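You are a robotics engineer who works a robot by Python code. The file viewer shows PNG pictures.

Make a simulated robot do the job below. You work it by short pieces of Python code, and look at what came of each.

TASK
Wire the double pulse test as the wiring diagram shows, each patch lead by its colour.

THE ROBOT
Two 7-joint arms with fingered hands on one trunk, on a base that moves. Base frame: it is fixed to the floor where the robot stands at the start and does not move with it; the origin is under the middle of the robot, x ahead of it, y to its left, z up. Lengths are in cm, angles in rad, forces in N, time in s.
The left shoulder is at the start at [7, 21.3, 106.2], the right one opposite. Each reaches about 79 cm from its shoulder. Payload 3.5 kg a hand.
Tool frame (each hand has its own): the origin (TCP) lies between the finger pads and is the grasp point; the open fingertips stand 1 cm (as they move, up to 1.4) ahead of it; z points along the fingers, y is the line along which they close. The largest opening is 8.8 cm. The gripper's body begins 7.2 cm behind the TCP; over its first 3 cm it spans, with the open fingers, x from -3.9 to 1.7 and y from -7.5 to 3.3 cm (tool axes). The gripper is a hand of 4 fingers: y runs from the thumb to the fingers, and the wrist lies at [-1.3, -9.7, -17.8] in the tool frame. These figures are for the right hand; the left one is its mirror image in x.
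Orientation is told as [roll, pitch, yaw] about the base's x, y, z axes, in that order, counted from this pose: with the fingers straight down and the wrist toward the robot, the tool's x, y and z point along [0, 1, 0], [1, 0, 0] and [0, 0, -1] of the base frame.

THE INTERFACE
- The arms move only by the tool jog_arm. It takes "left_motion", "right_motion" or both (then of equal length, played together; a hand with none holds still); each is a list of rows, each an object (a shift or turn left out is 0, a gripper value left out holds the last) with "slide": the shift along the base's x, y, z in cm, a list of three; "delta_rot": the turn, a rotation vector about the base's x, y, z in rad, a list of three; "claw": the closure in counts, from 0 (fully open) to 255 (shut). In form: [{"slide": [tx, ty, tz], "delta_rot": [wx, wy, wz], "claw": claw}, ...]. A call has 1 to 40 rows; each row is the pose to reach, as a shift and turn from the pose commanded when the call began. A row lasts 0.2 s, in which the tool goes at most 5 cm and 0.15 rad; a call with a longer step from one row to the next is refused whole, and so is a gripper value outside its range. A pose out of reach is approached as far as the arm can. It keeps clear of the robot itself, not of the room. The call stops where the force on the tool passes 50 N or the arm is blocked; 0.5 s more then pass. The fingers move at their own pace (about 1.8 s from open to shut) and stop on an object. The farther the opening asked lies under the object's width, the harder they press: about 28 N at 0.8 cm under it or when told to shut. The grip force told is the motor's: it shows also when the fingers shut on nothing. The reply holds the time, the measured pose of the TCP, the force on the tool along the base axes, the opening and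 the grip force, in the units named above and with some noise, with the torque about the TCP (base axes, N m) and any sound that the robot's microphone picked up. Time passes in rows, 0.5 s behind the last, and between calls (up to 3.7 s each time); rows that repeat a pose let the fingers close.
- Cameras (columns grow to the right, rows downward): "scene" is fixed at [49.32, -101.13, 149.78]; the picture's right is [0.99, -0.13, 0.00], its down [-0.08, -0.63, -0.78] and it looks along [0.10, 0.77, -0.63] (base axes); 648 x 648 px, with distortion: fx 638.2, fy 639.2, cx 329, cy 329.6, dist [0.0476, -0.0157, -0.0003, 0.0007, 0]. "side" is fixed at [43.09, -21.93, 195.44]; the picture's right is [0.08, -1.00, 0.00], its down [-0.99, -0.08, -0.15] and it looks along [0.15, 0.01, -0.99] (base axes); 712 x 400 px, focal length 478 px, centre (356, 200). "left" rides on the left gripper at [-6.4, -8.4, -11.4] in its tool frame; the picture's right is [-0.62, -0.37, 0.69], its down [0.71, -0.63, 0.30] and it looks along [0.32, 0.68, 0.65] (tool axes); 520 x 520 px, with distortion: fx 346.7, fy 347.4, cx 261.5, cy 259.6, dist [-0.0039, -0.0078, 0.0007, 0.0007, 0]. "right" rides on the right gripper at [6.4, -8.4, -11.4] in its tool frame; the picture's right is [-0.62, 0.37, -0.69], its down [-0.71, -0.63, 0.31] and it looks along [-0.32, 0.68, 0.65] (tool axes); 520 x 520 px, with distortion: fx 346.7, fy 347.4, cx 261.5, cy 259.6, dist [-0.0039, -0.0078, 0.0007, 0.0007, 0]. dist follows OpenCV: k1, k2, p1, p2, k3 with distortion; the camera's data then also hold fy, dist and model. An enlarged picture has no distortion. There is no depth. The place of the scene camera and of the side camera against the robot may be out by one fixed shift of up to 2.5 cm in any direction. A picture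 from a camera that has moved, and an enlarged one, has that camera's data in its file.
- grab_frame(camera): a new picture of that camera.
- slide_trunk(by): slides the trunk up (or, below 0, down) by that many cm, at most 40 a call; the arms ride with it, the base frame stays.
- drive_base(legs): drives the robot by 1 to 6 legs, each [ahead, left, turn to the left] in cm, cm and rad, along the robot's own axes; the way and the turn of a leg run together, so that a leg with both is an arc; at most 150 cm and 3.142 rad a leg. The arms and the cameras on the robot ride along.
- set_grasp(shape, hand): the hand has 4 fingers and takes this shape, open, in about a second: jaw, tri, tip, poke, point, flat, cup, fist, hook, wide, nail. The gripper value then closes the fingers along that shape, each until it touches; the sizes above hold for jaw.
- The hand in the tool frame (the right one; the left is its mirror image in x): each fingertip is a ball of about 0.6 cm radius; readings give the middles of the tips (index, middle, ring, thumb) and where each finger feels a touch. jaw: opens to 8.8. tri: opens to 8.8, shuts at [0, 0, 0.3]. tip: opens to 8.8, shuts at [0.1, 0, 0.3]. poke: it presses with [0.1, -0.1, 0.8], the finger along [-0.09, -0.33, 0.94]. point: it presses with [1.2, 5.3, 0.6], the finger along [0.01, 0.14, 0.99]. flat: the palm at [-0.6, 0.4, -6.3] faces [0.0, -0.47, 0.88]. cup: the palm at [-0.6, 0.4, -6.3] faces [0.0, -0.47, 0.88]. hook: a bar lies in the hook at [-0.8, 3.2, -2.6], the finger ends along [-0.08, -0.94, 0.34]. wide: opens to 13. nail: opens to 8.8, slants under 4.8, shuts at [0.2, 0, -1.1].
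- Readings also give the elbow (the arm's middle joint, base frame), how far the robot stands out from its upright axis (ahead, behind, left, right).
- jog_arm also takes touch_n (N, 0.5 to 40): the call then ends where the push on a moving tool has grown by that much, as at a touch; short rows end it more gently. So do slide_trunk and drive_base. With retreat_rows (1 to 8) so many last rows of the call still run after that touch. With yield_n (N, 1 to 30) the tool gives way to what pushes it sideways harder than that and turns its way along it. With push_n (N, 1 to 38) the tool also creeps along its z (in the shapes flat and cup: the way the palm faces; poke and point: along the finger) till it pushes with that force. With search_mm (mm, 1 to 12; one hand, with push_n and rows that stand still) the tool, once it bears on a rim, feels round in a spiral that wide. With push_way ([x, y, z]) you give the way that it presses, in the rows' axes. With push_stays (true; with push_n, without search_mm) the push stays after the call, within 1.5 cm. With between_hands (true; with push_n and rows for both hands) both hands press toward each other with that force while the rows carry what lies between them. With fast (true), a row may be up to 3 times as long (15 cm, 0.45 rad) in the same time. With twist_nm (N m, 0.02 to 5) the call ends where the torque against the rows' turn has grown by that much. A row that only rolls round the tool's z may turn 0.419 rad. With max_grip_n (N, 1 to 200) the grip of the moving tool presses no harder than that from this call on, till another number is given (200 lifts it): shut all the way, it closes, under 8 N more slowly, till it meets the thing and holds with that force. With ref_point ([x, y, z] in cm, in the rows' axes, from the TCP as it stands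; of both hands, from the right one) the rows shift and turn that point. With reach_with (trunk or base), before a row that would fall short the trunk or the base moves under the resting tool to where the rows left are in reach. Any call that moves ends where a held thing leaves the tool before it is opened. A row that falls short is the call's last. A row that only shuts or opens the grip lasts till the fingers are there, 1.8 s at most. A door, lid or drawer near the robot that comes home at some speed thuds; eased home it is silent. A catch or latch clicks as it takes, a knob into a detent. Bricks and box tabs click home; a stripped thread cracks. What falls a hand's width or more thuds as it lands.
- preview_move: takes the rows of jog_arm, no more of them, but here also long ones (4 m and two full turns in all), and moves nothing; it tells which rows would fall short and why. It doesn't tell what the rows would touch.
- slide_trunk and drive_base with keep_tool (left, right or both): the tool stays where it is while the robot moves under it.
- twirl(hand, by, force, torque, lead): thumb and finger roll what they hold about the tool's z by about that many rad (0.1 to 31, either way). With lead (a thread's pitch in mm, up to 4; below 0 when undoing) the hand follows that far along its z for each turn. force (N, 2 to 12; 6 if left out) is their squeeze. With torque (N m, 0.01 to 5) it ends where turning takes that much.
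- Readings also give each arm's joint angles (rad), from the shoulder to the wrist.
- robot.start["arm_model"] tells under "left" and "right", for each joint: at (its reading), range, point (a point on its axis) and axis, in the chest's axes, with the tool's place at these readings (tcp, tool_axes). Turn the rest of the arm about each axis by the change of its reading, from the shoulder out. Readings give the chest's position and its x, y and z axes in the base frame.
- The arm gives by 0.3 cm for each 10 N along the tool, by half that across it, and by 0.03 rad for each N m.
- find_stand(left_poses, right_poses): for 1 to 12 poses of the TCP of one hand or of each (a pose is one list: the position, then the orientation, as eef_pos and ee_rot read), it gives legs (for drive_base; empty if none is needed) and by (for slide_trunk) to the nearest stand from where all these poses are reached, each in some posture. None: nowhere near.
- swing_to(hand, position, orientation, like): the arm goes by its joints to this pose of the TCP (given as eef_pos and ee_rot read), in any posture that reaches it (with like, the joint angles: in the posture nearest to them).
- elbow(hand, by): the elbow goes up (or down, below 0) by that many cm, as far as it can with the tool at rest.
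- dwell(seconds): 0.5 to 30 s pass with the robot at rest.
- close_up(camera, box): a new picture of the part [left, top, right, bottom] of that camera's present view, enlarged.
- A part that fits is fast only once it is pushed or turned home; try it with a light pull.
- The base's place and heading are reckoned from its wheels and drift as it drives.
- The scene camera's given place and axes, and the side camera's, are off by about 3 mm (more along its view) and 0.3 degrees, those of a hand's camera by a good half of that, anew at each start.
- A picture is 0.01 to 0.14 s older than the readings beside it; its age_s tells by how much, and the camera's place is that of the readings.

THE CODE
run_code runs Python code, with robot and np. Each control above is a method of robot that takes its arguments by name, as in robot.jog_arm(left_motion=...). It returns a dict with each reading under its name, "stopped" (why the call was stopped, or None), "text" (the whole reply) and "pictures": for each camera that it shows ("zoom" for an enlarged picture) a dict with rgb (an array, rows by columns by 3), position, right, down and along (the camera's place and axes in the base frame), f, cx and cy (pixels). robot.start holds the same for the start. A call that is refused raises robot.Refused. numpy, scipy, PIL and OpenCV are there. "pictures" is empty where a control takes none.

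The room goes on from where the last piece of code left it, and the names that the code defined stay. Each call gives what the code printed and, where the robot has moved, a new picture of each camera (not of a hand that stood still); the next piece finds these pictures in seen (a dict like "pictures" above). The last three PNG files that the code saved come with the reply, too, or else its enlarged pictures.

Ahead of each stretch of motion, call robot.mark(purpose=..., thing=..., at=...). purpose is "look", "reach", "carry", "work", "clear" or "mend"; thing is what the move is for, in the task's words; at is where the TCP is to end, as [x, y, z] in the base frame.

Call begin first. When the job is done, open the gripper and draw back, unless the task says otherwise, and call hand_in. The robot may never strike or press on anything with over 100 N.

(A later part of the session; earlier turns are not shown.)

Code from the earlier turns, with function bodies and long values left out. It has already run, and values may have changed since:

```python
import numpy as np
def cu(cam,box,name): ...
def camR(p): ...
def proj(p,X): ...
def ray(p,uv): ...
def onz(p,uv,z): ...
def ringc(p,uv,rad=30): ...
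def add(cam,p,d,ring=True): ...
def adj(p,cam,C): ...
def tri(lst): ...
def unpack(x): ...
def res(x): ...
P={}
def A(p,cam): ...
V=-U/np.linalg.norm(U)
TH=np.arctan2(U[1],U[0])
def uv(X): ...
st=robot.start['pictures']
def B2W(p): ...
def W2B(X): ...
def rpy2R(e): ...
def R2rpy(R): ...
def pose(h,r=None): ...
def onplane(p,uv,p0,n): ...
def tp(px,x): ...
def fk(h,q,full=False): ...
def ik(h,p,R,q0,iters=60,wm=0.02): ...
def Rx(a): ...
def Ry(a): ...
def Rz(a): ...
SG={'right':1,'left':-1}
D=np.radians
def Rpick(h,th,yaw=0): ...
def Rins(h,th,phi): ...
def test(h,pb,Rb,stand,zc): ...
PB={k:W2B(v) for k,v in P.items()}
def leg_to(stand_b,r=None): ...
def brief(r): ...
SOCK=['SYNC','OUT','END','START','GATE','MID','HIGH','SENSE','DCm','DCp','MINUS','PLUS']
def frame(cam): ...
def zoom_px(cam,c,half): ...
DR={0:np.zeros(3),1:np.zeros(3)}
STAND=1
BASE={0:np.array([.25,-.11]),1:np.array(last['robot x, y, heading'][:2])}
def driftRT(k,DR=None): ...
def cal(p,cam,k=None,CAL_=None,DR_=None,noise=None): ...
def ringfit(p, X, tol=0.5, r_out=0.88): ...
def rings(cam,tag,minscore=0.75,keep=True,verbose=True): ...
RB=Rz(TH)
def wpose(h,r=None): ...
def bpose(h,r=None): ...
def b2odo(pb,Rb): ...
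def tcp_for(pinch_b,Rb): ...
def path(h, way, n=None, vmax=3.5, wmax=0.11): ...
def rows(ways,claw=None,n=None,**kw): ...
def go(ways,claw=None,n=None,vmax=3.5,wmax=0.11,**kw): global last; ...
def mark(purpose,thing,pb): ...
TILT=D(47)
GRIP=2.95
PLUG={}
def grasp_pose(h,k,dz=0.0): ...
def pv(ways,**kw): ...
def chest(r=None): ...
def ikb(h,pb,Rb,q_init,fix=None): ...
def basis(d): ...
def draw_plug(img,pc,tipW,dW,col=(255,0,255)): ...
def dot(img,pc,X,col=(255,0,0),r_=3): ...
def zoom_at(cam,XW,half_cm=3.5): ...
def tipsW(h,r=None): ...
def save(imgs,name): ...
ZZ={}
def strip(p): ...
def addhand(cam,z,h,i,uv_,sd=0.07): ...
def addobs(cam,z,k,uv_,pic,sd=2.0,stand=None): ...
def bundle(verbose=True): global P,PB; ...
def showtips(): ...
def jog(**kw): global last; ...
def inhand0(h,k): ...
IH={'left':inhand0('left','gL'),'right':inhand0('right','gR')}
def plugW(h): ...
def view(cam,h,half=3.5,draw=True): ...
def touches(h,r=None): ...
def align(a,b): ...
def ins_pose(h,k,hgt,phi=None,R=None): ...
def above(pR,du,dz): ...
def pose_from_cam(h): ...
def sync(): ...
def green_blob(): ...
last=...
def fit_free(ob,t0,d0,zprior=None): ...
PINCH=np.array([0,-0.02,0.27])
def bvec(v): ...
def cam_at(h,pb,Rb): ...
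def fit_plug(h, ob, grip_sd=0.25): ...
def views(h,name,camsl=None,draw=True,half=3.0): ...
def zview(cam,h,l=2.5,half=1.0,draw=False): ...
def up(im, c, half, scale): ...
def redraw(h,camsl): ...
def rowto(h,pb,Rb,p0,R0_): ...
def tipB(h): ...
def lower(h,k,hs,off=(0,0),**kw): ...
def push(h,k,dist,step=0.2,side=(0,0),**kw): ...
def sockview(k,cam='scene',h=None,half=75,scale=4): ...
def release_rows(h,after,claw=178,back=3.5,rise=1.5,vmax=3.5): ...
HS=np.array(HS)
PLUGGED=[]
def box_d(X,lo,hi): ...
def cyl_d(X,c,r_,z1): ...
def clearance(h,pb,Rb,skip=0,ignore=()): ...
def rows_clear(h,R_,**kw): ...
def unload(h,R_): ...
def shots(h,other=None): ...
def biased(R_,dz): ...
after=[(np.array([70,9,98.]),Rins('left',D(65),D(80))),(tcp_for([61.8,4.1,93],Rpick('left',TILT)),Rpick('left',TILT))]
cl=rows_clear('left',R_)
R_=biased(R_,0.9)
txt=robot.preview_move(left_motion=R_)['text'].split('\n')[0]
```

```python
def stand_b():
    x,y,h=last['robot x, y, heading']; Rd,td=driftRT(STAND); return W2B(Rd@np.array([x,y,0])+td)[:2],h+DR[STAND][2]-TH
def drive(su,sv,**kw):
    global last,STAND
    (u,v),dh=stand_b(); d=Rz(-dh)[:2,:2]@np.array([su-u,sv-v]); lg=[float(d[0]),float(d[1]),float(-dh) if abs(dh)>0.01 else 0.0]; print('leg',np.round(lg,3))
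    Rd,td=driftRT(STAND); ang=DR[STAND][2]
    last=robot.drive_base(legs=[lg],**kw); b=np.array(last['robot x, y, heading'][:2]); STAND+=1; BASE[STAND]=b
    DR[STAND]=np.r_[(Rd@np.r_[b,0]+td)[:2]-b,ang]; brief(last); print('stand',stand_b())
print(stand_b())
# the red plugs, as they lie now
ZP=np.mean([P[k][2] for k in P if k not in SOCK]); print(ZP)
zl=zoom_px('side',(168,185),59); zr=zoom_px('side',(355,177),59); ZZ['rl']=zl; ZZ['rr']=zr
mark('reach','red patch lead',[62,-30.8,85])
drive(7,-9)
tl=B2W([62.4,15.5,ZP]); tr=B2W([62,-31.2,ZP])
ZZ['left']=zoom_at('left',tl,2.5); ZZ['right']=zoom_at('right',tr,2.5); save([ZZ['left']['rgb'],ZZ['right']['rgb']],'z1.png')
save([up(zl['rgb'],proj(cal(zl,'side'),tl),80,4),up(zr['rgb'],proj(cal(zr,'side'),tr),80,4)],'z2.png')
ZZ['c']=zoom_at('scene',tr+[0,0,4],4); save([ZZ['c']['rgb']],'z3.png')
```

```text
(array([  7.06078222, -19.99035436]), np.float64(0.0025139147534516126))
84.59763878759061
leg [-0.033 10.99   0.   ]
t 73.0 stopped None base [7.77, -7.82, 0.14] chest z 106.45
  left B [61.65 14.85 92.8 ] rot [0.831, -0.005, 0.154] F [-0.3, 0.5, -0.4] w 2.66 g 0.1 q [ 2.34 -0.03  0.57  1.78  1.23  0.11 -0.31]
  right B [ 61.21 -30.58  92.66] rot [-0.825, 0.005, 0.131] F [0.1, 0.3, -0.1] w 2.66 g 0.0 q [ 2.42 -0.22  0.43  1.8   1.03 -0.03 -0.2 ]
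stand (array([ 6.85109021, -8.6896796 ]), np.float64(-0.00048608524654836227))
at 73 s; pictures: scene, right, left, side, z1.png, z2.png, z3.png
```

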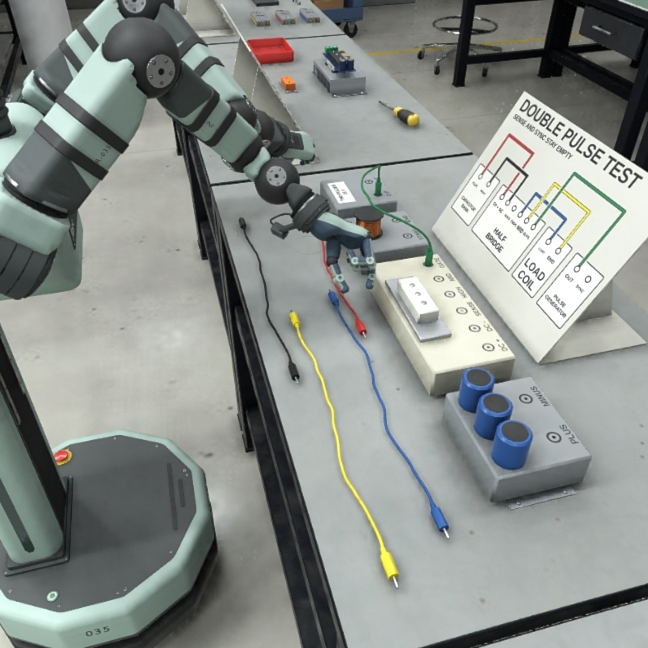

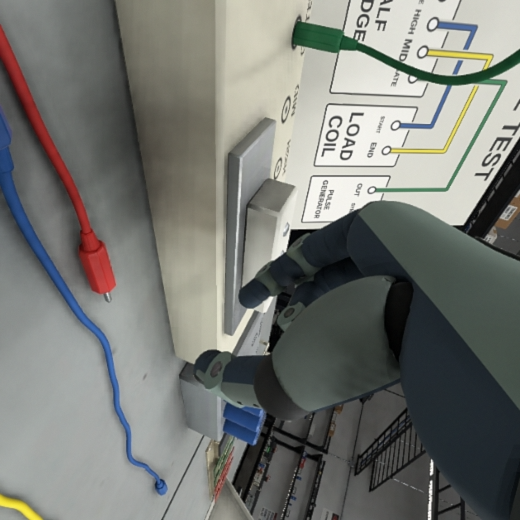

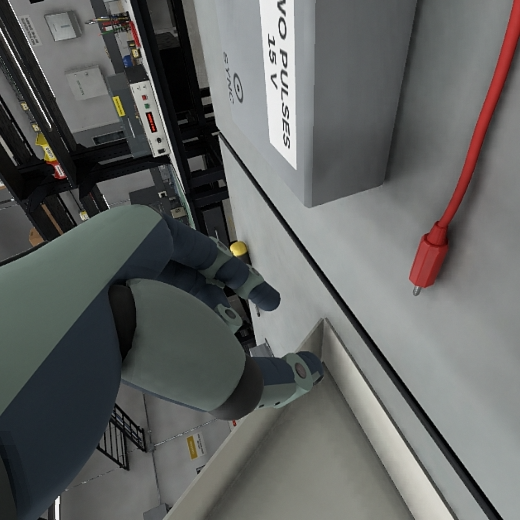

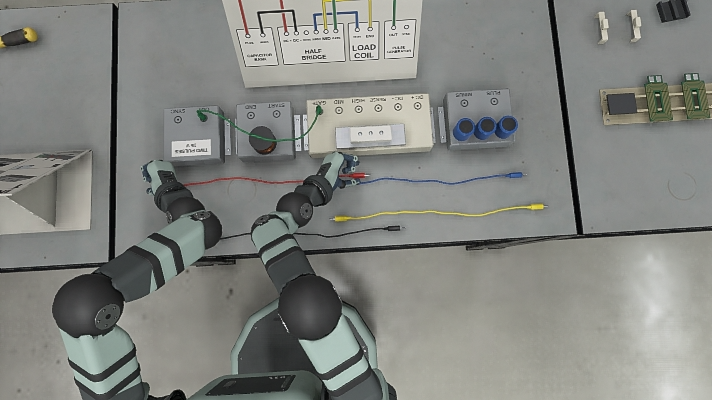

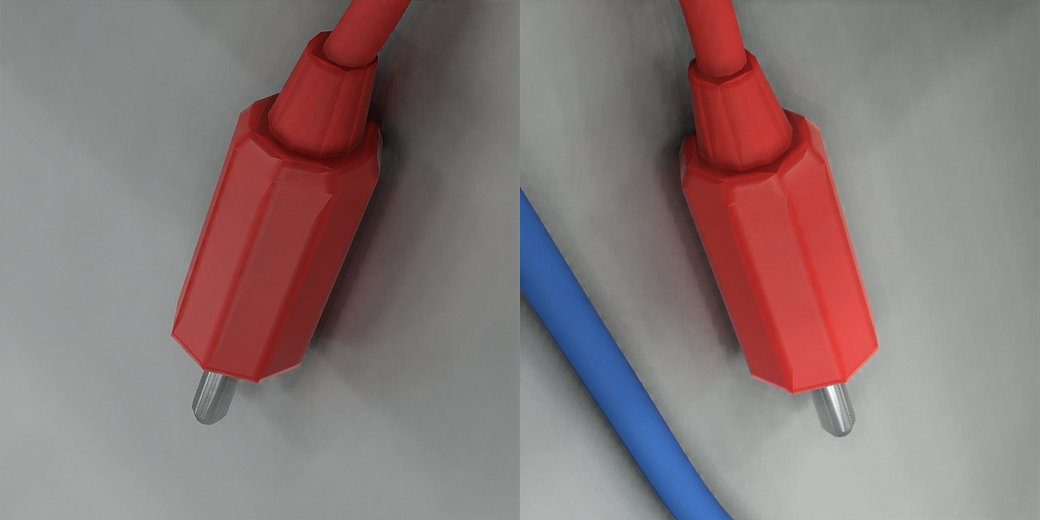

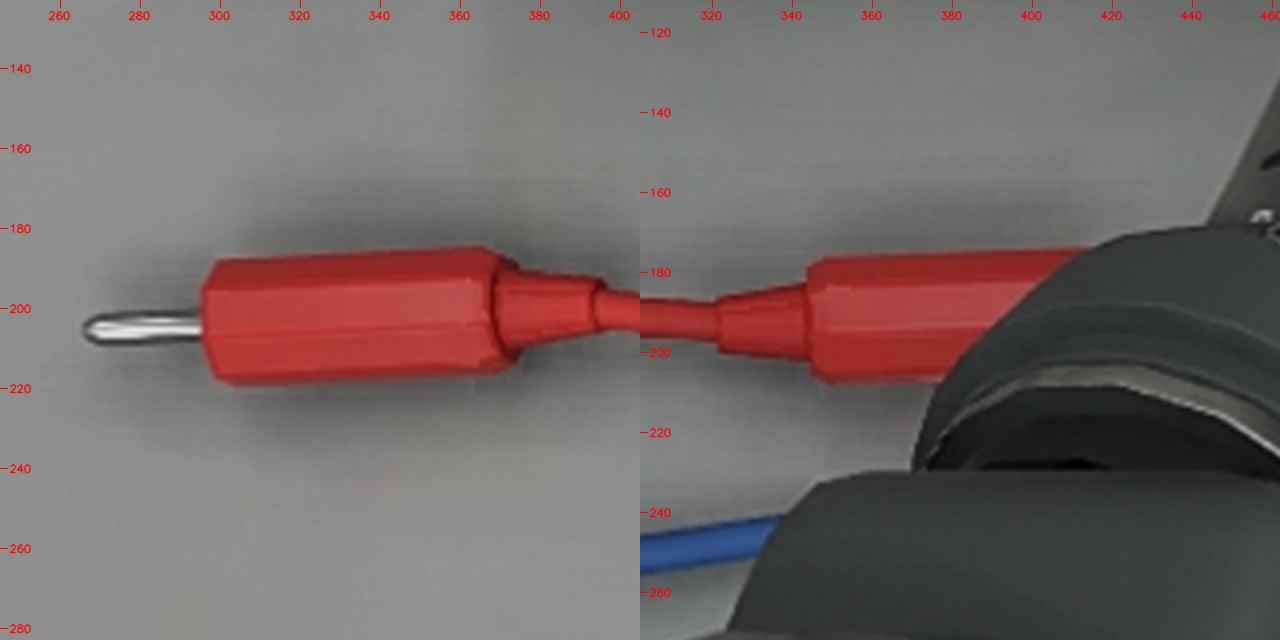

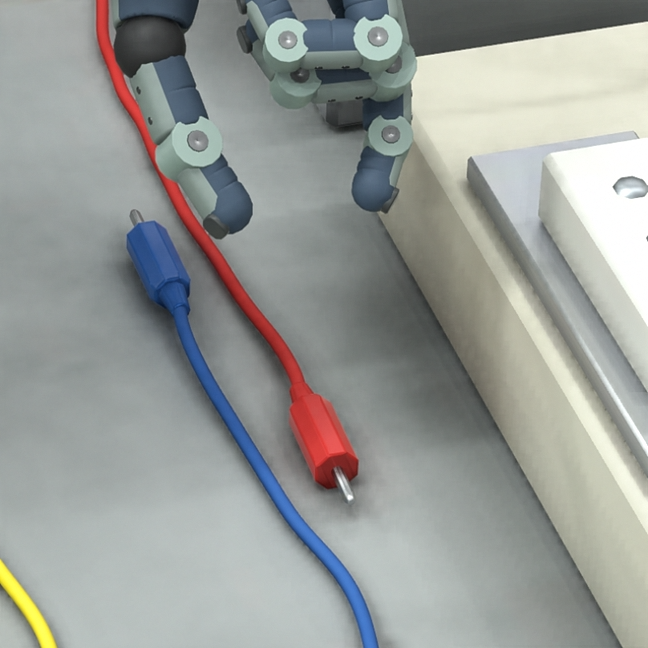

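```python
addobs('left',ZZ['left'],'rL',(207.5,413.5),'left7',3); addobs('left',ZZ['left'],'rLe',(352,48),'left7',3)
addobs('right',ZZ['right'],'rR',(318,426),'right7',3); addobs('right',ZZ['right'],'rRe',(202,62),'right7',3)
addobs('side',zl,'rL',(265.5,205),'side0',1,0); addobs('side',zl,'rLe',(396,199),'side0',1,0); addobs('side',zr,'rRe',(323,193),'side0',1,0)
addobs('scene',ZZ['c'],'rR',(350,500),'scene0',1.5,0); addobs('scene',ZZ['c'],'rRe',(300,388),'scene0',2,0)
addhand('scene',ZZ['c'],'right',3,(229,208)); addhand('scene',ZZ['c'],'right',0,(374,190))
P['rLe']=P['rL']-5*V; P['rRe']=P['rR']+5*V
rings('right','7'); rings('left','7'); bundle()
def setplug(k):
    d=PB[k]-PB[k+'e']; L=np.linalg.norm(d); d[2]=0; d/=np.linalg.norm(d); t=(PB[k]+PB[k+'e'])/2+2.5*d; PLUG[k]=(t,d); print(k,np.round(t,2),np.round(d,3),round(L,2))
setplug('rL'); setplug('rR')
ims=[]
for h,k in (('left','rL'),('right','rR')):
    im=ZZ[h]['rgb'].copy(); draw_plug(im,cal(ZZ[h],h),RB@PLUG[k][0],RB@PLUG[k][1]); ims.append(im)
    print(clearance(h,*grasp_pose(h,k,0.2),skip=2))
save(ims,'z1.png')
for px in [(232,408),(250,445),(275,490)]: print('blue cord',np.round(W2B(onz(cal(ZZ['c'],'scene'),px,84.2)),2))
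print(PLUG['rR'][0]-GRIP*PLUG['rR'][1])
```

```text
right MID [ 0.04 -0.05] 0.94; HIGH [ 0.03 -0.05] 0.92; MINUS [-0.12  0.2 ] 0.92
left SYNC [0.01 0.08] 0.90
cost 30.2 n 118 drift [ 0.2768  0.2868 -0.0003] z sock 89.02 z plug 84.57 hand res [-0.1 -1.7 -0.1 -0.7  0.5 -0.2  0.4 -1.1  1.1 -0.4 -0.3  0.1 -0.   0.6
  0.2  0.3]
  right [ 6.99e-02 -2.79e-02  4.52e-01 -1.30e-03 -3.10e-03 -2.00e-04]
  left [ 0.2008 -0.068   0.1327 -0.0023 -0.0009  0.0023]
rL [62.49 17.8  84.56] [0.02 1.   0.  ] 5.09
rR [ 62.02 -33.82  84.57] [-0.029 -1.     0.   ] 4.98
(1.14, 'table', 2)
(1.16, 'table', 2)
blue cord [ 60.24 -28.67  84.2 ]
blue cord [ 60.24 -30.37  84.2 ]
blue cord [ 60.33 -32.4   84.2 ]
[ 62.10803768 -30.87432855  84.57347766]
at 73 s; pictures: z1.png
```

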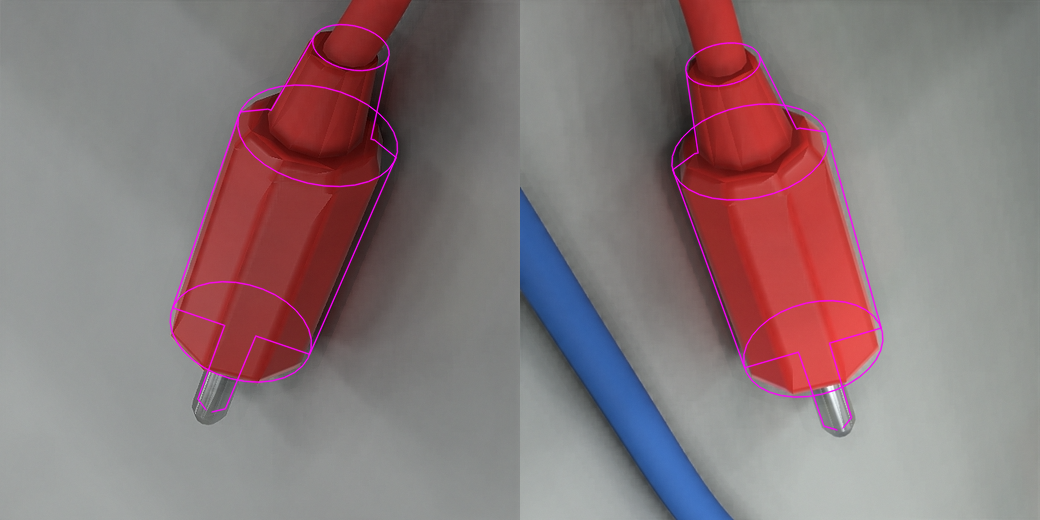

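```python
CAMB={c:W2B(cal(st[c],c)['position']) for c in ('scene','side')}
def vis(h,pb,Rb,Xb,eye):
    S=HS; X=pb+(S[:,:3]*[SG[h],1,1])@Rb.T; r_=eye-Xb; r_=r_/np.linalg.norm(r_); v=X-Xb; s_=np.maximum(v@r_,0)
    dd=np.linalg.norm(v-s_[:,None]*r_,axis=1)-S[:,3]; return round(float(dd.min()),2),int(dd.argmin())
def nominal_ih(h,th): d=np.array([-SG[h]*np.cos(th),0,np.sin(th)]); return PINCH+GRIP*d,d
keep=dict(IH)
for k in ('PLUS','MINUS','MID','HIGH'):
  for th in (47,51):
    s=f'{k} {th}: '
    for phi in (20,40,60,75,90,105):
        IH['right']=nominal_ih('right',D(th)); pf=ins_pose('right',k,-1.5,R=Rins('right',D(th),D(phi))); ph=ins_pose('right',k,0.8,R=pf[1])
        s+=f"| {phi}: c{clearance('right',*pf,skip=2)[0]} v{vis('right',*ph,PB[k]+[0,0,0.95],CAMB['scene'])} "
    print(s)
for k in ('DCp','DCm','END','START'):
  for th in (51,):
    s=f'{k} {th}: '
    for phi in (20,40,60,75,90,105):
        IH['left']=nominal_ih('left',D(th)); pf=ins_pose('left',k,-1.5,R=Rins('left',D(th),D(phi))); ph=ins_pose('left',k,0.8,R=pf[1])
        s+=f"| {phi}: c{clearance('left',*pf,skip=2)[:2]} v{vis('left',*ph,PB[k]+[0,0,0.95],CAMB['scene'])} "
    print(s)
IH.update(keep)
```

```text
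PLUS 47: | 20: c0.25 v(0.15, 12) | 40: c0.92 v(-0.43, 17) | 60: c0.61 v(-1.11, 18) | 75: c0.96 v(-3.19, 20) | 90: c1.58 v(-1.82, 21) | 105: c1.52 v(0.57, 6) 
PLUS 51: | 20: c0.33 v(-0.1, 12) | 40: c1.15 v(-0.17, 17) | 60: c0.83 v(-0.72, 18) | 75: c1.06 v(-2.46, 20) | 90: c1.67 v(-2.48, 21) | 105: c1.82 v(0.66, 6) 
MINUS 47: | 20: c-0.25 v(0.11, 12) | 40: c0.43 v(0.09, 15) | 60: c1.13 v(-0.38, 18) | 75: c1.18 v(-2.16, 20) | 90: c1.52 v(-3.1, 21) | 105: c1.52 v(0.77, 6) 
MINUS 51: | 20: c-0.02 v(-0.07, 12) | 40: c0.8 v(0.26, 15) | 60: c1.22 v(-0.26, 13) | 75: c1.5 v(-1.41, 20) | 90: c1.7 v(-2.66, 21) | 105: c1.82 v(0.7, 21) 
MID 47: | 20: c0.33 v(0.86, 10) | 40: c0.97 v(-0.39, 12) | 60: c1.52 v(0.2, 13) | 75: c1.52 v(0.32, 13) | 90: c1.52 v(-0.46, 20) | 105: c1.52 v(0.02, 21) 
MID 51: | 20: c0.75 v(0.97, 12) | 40: c1.03 v(-0.11, 12) | 60: c1.82 v(0.46, 13) | 75: c1.82 v(0.55, 13) | 90: c1.82 v(0.42, 20) | 105: c1.82 v(0.77, 20) 
HIGH 47: | 20: c0.31 v(0.72, 10) | 40: c0.98 v(-0.44, 12) | 60: c1.52 v(0.04, 13) | 75: c1.52 v(0.32, 13) | 90: c1.52 v(-0.84, 20) | 105: c1.52 v(-0.15, 21) 
HIGH 51: | 20: c0.38 v(0.81, 12) | 40: c1.04 v(-0.19, 12) | 60: c1.82 v(0.3, 13) | 75: c1.82 v(0.51, 13) | 90: c1.82 v(0.04, 20) | 105: c1.82 v(0.54, 21) 
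DCp 51: | 20: c(1.41, 'plate') v(0.85, 1) | 40: c(1.78, 'plate') v(0.82, 1) | 60: c(1.82, 'bridge') v(0.99, 1) | 75: c(1.82, 'bridge') v(1.2, 1) | 90: c(1.82, 'bridge') v(1.43, 1) | 105: c(1.82, 'bridge') v(1.66, 1) 
DCm 51: | 20: c(0.75, 'module') v(0.91, 1) | 40: c(1.05, 'module') v(0.89, 1) | 60: c(1.82, 'bridge') v(1.07, 1) | 75: c(1.82, 'bridge') v(1.28, 1) | 90: c(1.82, 'bridge') v(1.51, 1) | 105: c(1.82, 'bridge') v(1.72, 1) 
END 51: | 20: c(0.56, 'coil') v(1.25, 1) | 40: c(0.73, 'coil') v(1.32, 1) | 60: c(1.53, 'coil') v(1.52, 1) | 75: c(2.12, 'coilbox') v(1.71, 1) | 90: c(2.03, 'coilbox') v(1.9, 1) | 105: c(1.85, 'coilbox') v(2.07, 1) 
START 51: | 20: c(-0.86, 'coil') v(1.2, 1) | 40: c(-0.01, 'coil') v(1.26, 1) | 60: c(0.61, 'coil') v(1.46, 1) | 75: c(0.5, 'coil') v(1.65, 1) | 90: c(0.76, 'coil') v(1.85, 1) | 105: c(1.36, 'coil') v(2.02, 1)
at 73 s; pictures: none, as the robot has not moved
```

```python
TILT=D(50); PINCH=np.array([0,-0.04,0.27]); ZG=84.80
def gpose(h,k,dz=0):
    t,d=PLUG[k]; return grasp_pose(h,k,ZG-t[2]+dz)
def descend(kl,kr,claw=(200,200)):
    ways={'left':[gpose('left',kl,2.5),gpose('left',kl,0.25)],'right':[gpose('right',kr,2.5),gpose('right',kr,0.25)]}
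    m=rows(ways,dict(left=claw[0],right=claw[1]),n=7)
    for h in SG: print(h,min(rows_clear(h,m[h+'_motion'],skip=2)))
    jog(**m,touch_n=5); showtips()
    for h,k in (('left',kl),('right',kr)): print(k,np.round(PLUG[k][0]-GRIP*PLUG[k][1],2))
    save([zoom_at(h,wpose(h)[0],3.0)['rgb'] for h in ('left','right')],'z1.png'); save([zoom_at('scene',wpose('right')[0],3.0)['rgb']],'z2.png')
descend('rL','rR',(198,205))
```

```text
right (1.17, 'bridge', 5)
left (1.15, 'gen', 10)
t 77.2 stopped None base [7.77, -7.82, 0.14] chest z 106.4
  left B [62.08 14.22 85.38] rot [0.875, -0.003, 0.12] F [-0.6, -0.5, -0.2] w 1.89 g 0.1 q [ 2.14 -0.12  0.49  1.72  1.21  0.23 -0.21]
  right B [ 61.84 -30.95  85.19] rot [-0.873, -0.005, 0.113] F [-0.4, -0.1, 0.7] w 1.54 g 0.0 q [ 2.14 -0.24  0.43  1.68  1.17  0.11 -0.14]
  > left joints allow a turn about the tool's z of: [2.793, 0.0]
  > right joints allow a turn about the tool's z of: [0.0, -2.618]
right index [ 63.54 -31.02  84.98] thumb [ 60.63 -30.99  84.95] mid [ 62.09 -31.01  84.97]
left index [64.01 14.65 85.11] thumb [60.7  14.65 85.2 ] mid [62.36 14.65 85.15]
rL [62.43 14.85 84.56]
rR [ 62.11 -30.87  84.57]
at 77 s; pictures: scene, right, left, side, z1.png, z2.png
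```

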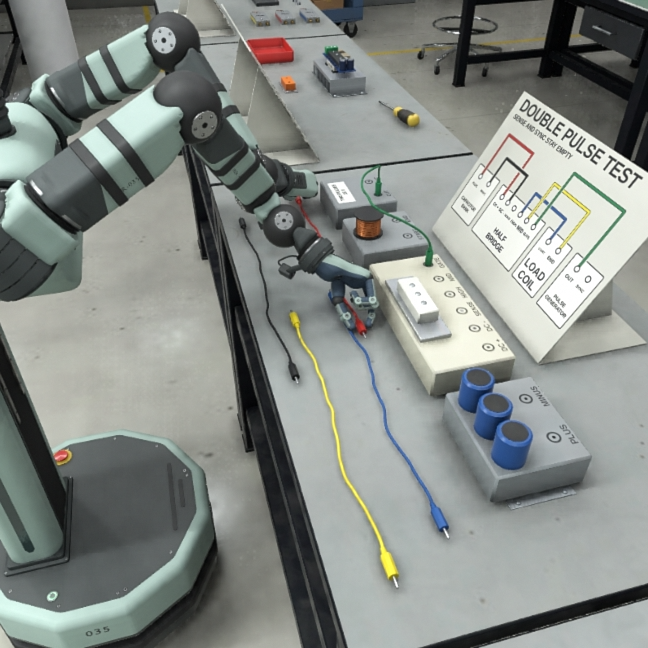

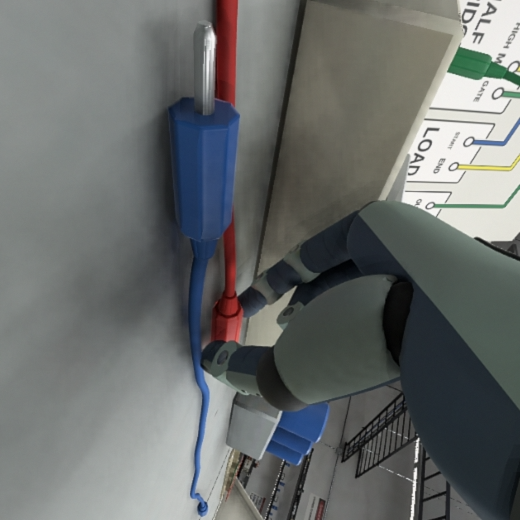

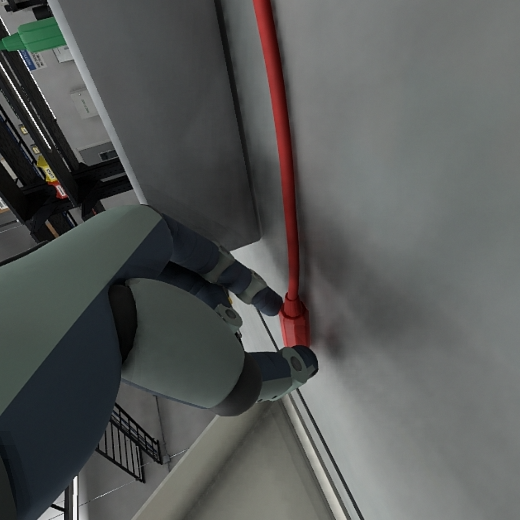

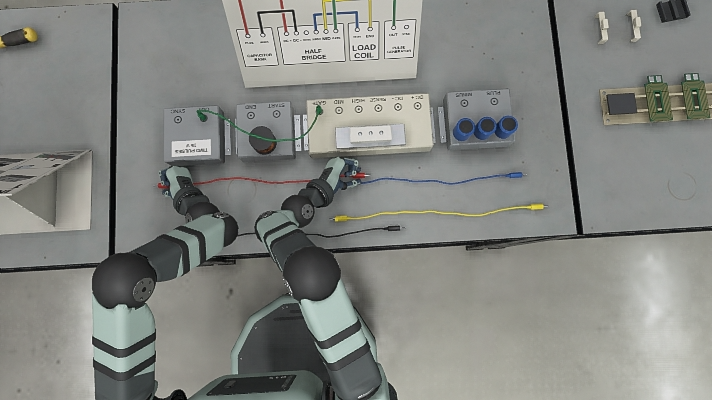

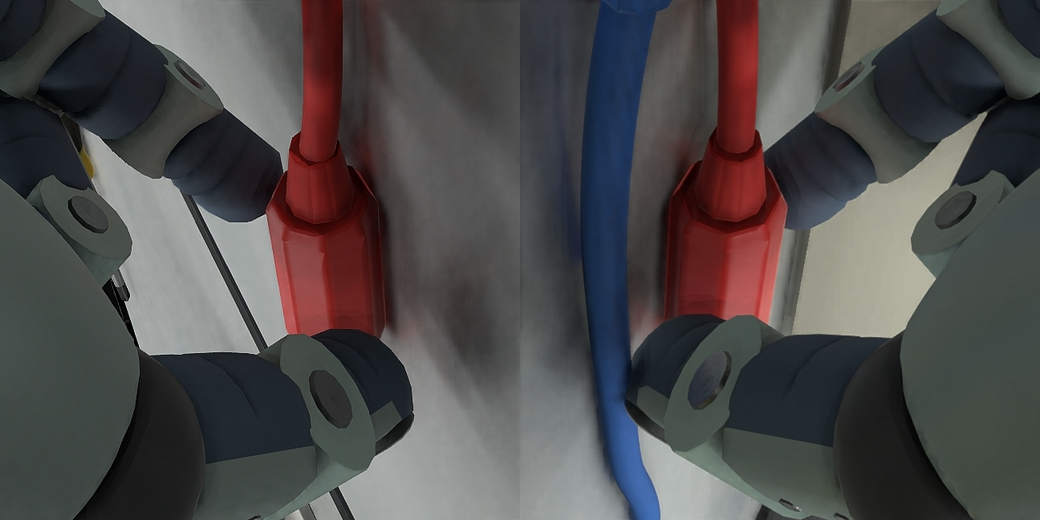

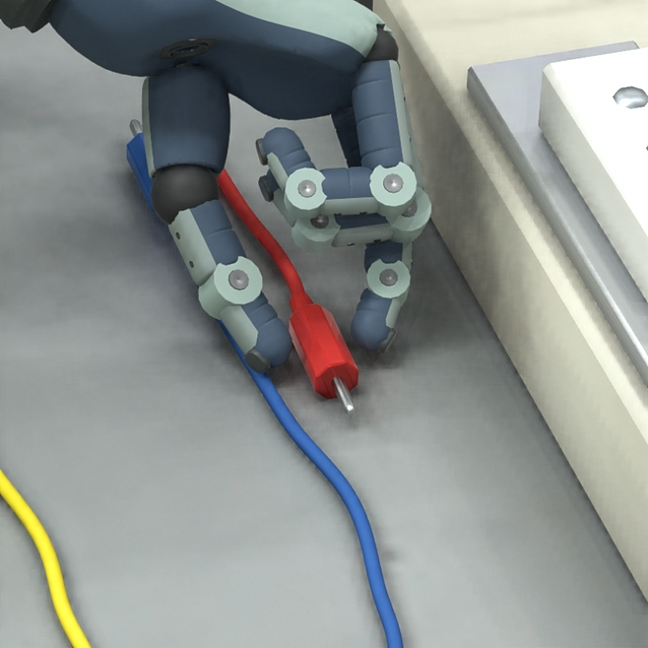

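```python
def settle_close(kl,kr,extra={},grip=14):
    m={}
    for h,k in (('left',kl),('right',kr)):
        e=gpose(h,k,-0.02)[0]-bpose(h)[0]+np.array(extra.get(h,[0,0,0])); s_=bvec(e); print(h,np.round(e,2))
        m[h+'_motion']=[dict(slide=s_),dict(slide=s_),dict(slide=s_,claw=255),dict(slide=s_,claw=255),dict(slide=s_,claw=255)]
    jog(**m,max_grip_n=grip); showtips()
    for h,k in (('left',kl),('right',kr)):
        IH[h]=inhand0(h,k); print(h,last[h+'_fingertips'][0],last[h+'_fingertips'][3],np.round(IH[h][0],2))
    save([view(h,h,3.0) for h in ('left','right')],'z1.png'); save([view('scene','right',3.0)],'z2.png'); save([view('side',h,3.0) for h in ('left','right')],'z3.png')
settle_close('rL','rR',{'right':[0.08,0,0]})
```

```text
left [ 0.07  0.2  -0.43]
right [ 0.08  0.06 -0.24]
t 79.3 stopped None base [7.77, -7.82, 0.14] chest z 106.39
  left B [62.21 14.51 85.09] rot [0.875, -0.003, 0.12] F [0.5, 0.4, -1.1] w 0.76 g 14.1 q [ 2.13 -0.12  0.48  1.72  1.21  0.24 -0.21]
  right B [ 61.97 -30.85  84.95] rot [-0.873, -0.005, 0.113] F [-0.6, -0.9, 0.9] w 0.43 g 13.8 q [ 2.14 -0.24  0.43  1.67  1.17  0.11 -0.14]
  > left_mean force: [-0.05, -0.11, -0.15]
  > left_touch: [[-0.06, 0.52, 0.33], -, -, [0.01, -0.71, 0.11]]
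  > right_mean force: [-0.52, 0.38, 1.41]
  > right_touch: [[0.02, 0.56, 0.26], -, -, [-0.2, -0.58, 0.36]]
  > left joints allow a turn about the tool's z of: [2.793, 0.0]
  > right joints allow a turn about the tool's z of: [0.175, -2.618]
right index [ 63.26 -30.8   84.68] thumb [ 61.33 -30.96  84.91] mid [ 62.29 -30.88  84.8 ]
left index [63.4  14.85 84.83] thumb [61.42 14.88 84.92] mid [62.41 14.87 84.87]
left [-0.12, 0.87, 0.27] [-0.05, -1.11, 0.2] [ 1.55 -0.11  2.69]
right [0.11, 0.99, 0.29] [-0.21, -0.94, 0.3] [-1.77 -0.16  2.7 ]
at 79 s; pictures: scene, right, left, side, z1.png, z2.png, z3.png
```

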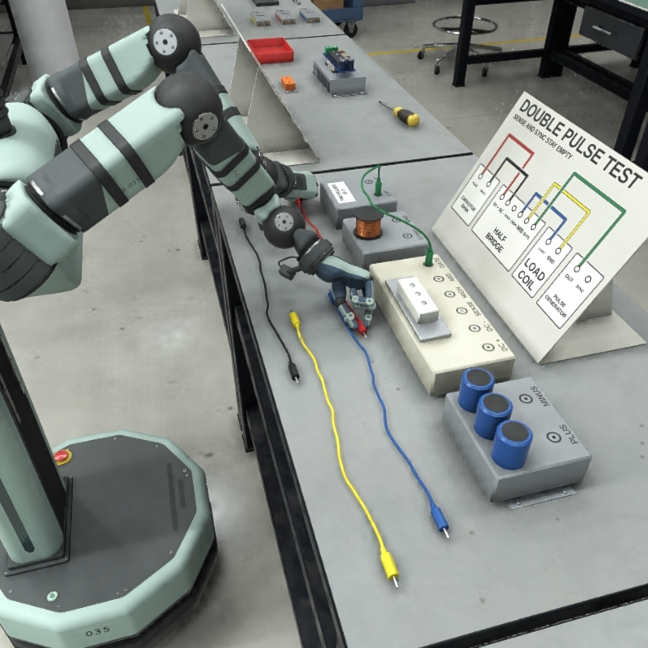

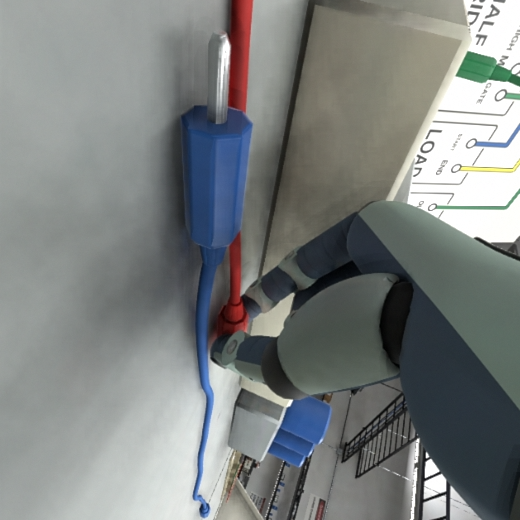

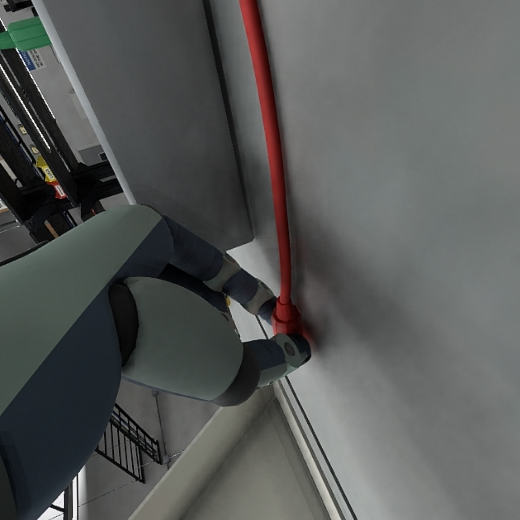

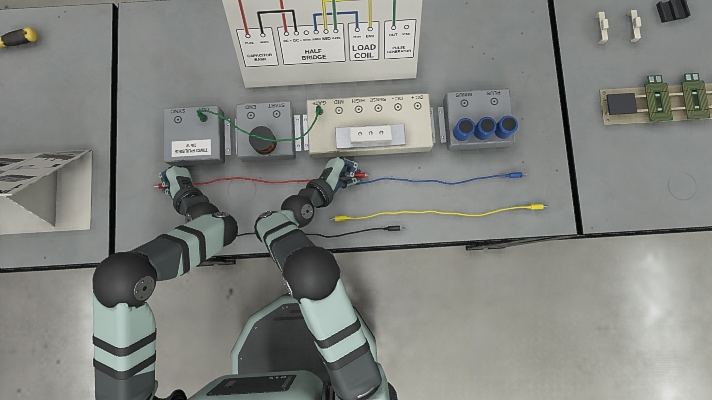

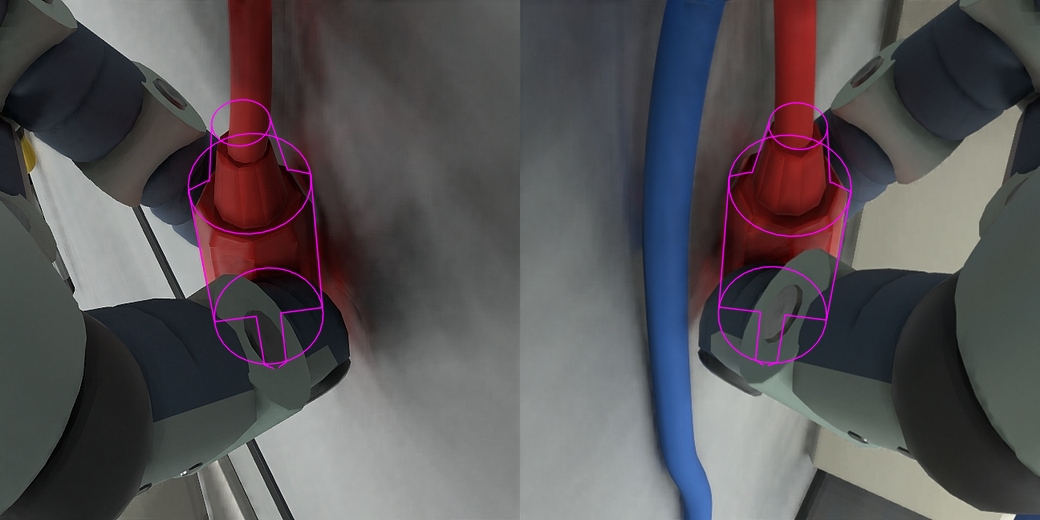

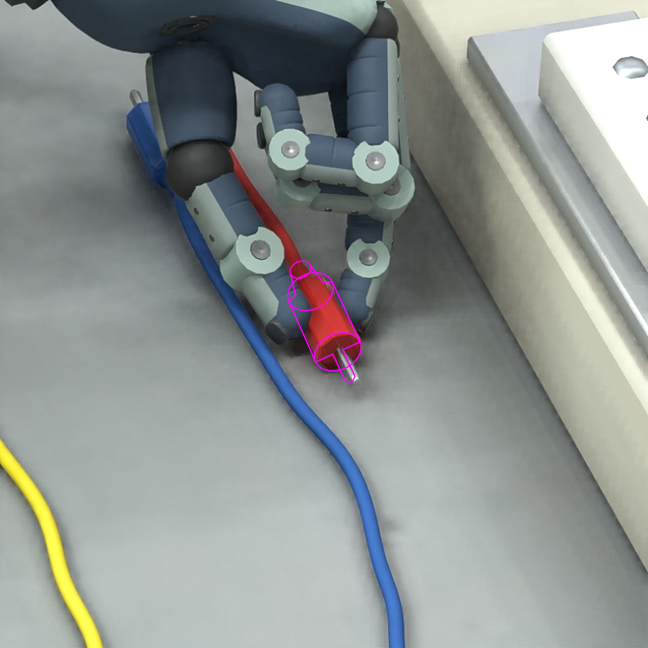

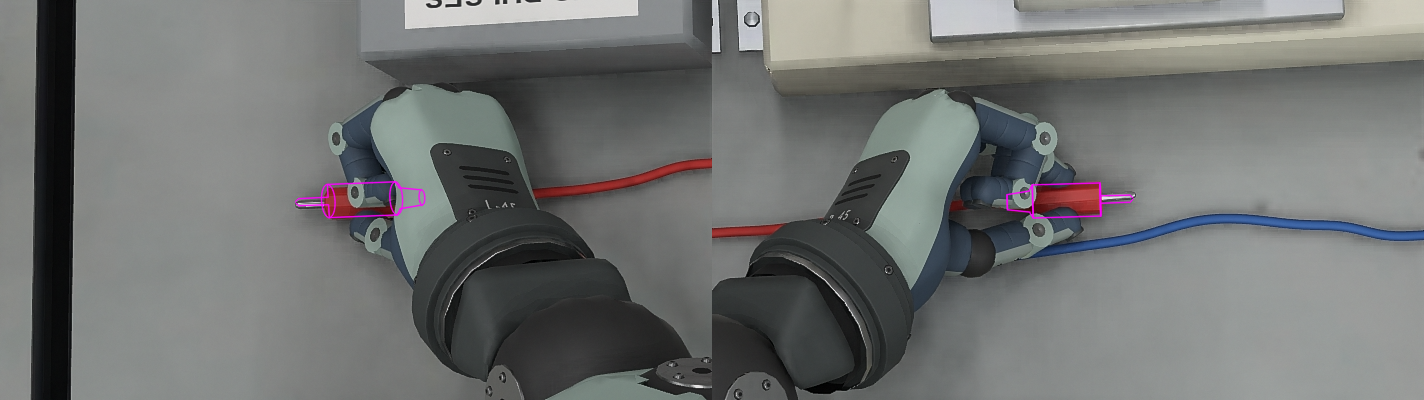

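```python
def lift(dz=11.5,du=-4,inw=1.0):
    ways={}
    for h in SG:
        p,R=bpose(h); s_=SG[h]; ways[h]=[(p+[0,0.3*s_*inw,2.5],R),(p+[du,s_*inw,dz],R)]
    n,t=pv(ways,vmax=2.5); print(n,t)
    if not any('short' in l for l in t): go(ways,vmax=2.5)
    for h in SG: print(h,last[h+'_fingertips'][0],last[h+'_fingertips'][3])
    save([view(h,h,3.0) for h in ('left','right')],'z1.png'); save([view('scene','right',3.0)],'z2.png'); save([view('side',h,3.0) for h in ('left','right')],'z3.png')
mark('carry','red patch lead',PB['PLUS']+[0,0,2])
lift()
```

```text
8 ['right hand would fall short: row 7, 8 (row 7: the arm would meet the other arm; short by 0.9 cm and 0.0 rad; another posture of the arm reaches the last pose; with reach_with the robot looks for a place from which the rows are in reach)']
right [0.11, 0.99, 0.29] [-0.21, -0.94, 0.3]
left [-0.12, 0.87, 0.27] [-0.05, -1.11, 0.2]
at 79 s; pictures: scene, side, z1.png, z2.png, z3.png
```

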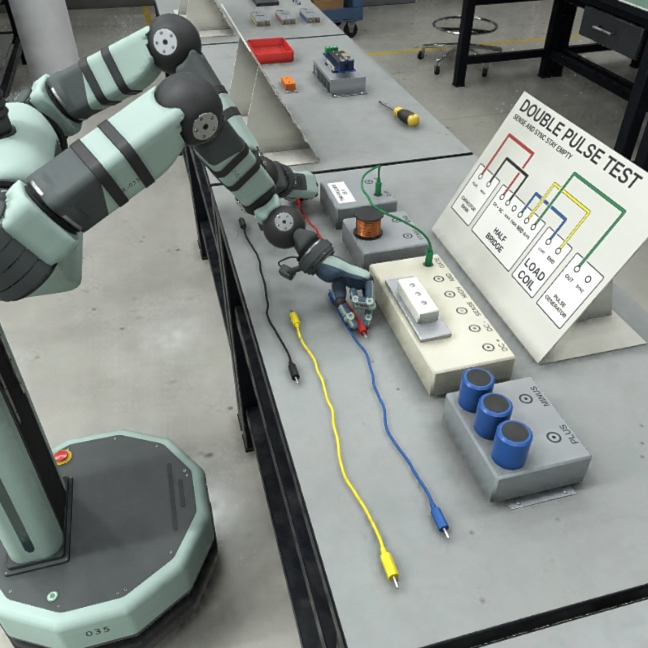

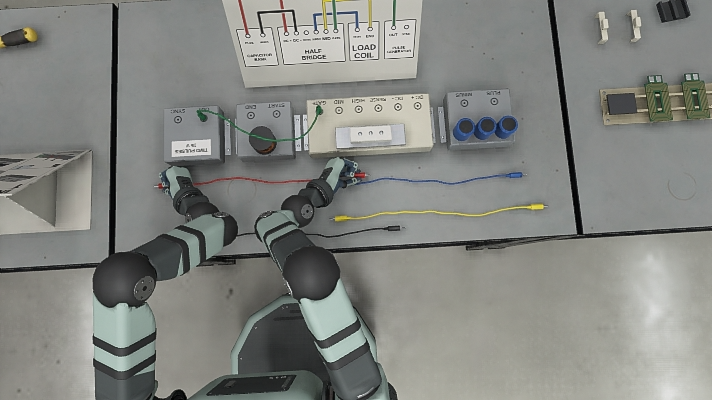

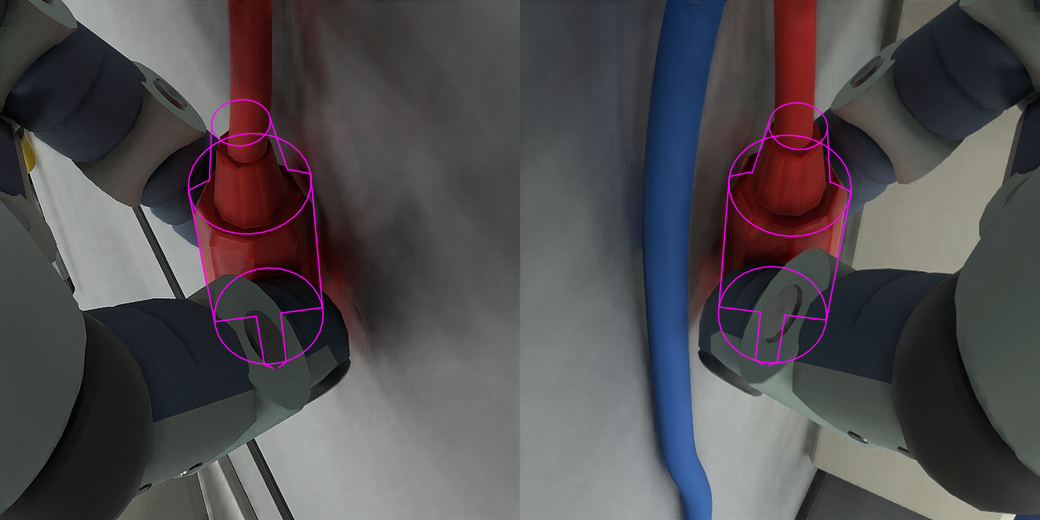

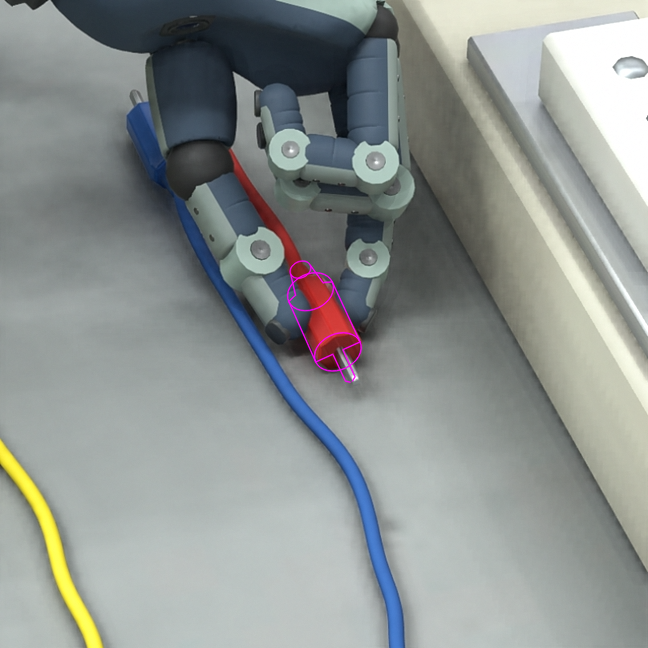

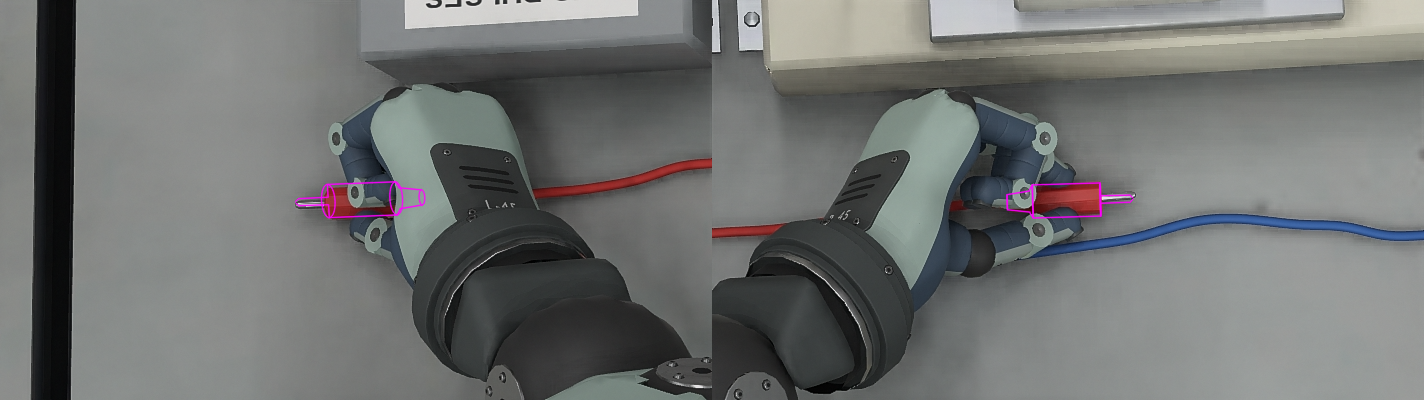

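```python
def lift(dz=12.5,du=-4,inw=1.3,roll=20):
    ways={}
    for h in SG:
        p,R=bpose(h); s_=SG[h]; ways[h]=[(p+[0,0.2*s_*inw,2.5],Rx(s_*D(2))@R),(p+[du,s_*inw,dz],Rx(s_*D(roll))@R)]
    n,t=pv(ways,vmax=2.5); print(n,t)
    if not any('short' in l for l in t): go(ways,vmax=2.5)
    for h in SG: print(h,last[h+'_fingertips'][0],last[h+'_fingertips'][3])
    save([view(h,h,3.0) for h in ('left','right')],'z1.png'); save([view('scene','right',3.0)],'z2.png'); save([view('side',h,3.0) for h in ('left','right')],'z3.png')
lift()
```

```text
8 ['every row is in reach']
t 81.4 stopped None base [7.77, -7.82, 0.14] chest z 106.47
  left B [58.24 13.25 97.33] rot [0.53, -0.007, 0.128] F [-0.5, -0.6, 0.4] w 0.68 g 13.9 q [ 2.58  0.23  0.68  1.98  1.11  0.02 -0.3 ]
  right B [ 58.05 -29.58  97.45] rot [-0.524, 0.01, 0.117] F [0.6, 0.5, 0.3] w 0.43 g 14.2 q [ 2.61  0.11  0.63  1.95  1.06 -0.08 -0.23]
  > left_touch: [[-0.14, 0.43, 0.32], -, -, [0.01, -0.7, 0.2]]
  > right_touch: [[-0.04, 0.54, 0.29], -, -, [-0.13, -0.62, 0.35]]
  > left joints allow a turn about the tool's z of: [3.142, -1.047]
  > right joints allow a turn about the tool's z of: [0.873, -3.316]
right [0.11, 0.99, 0.29] [-0.21, -0.94, 0.3]
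left [-0.12, 0.87, 0.27] [-0.05, -1.11, 0.2]
at 82 s; pictures: scene, right, left, side, z1.png, z2.png, z3.png
```

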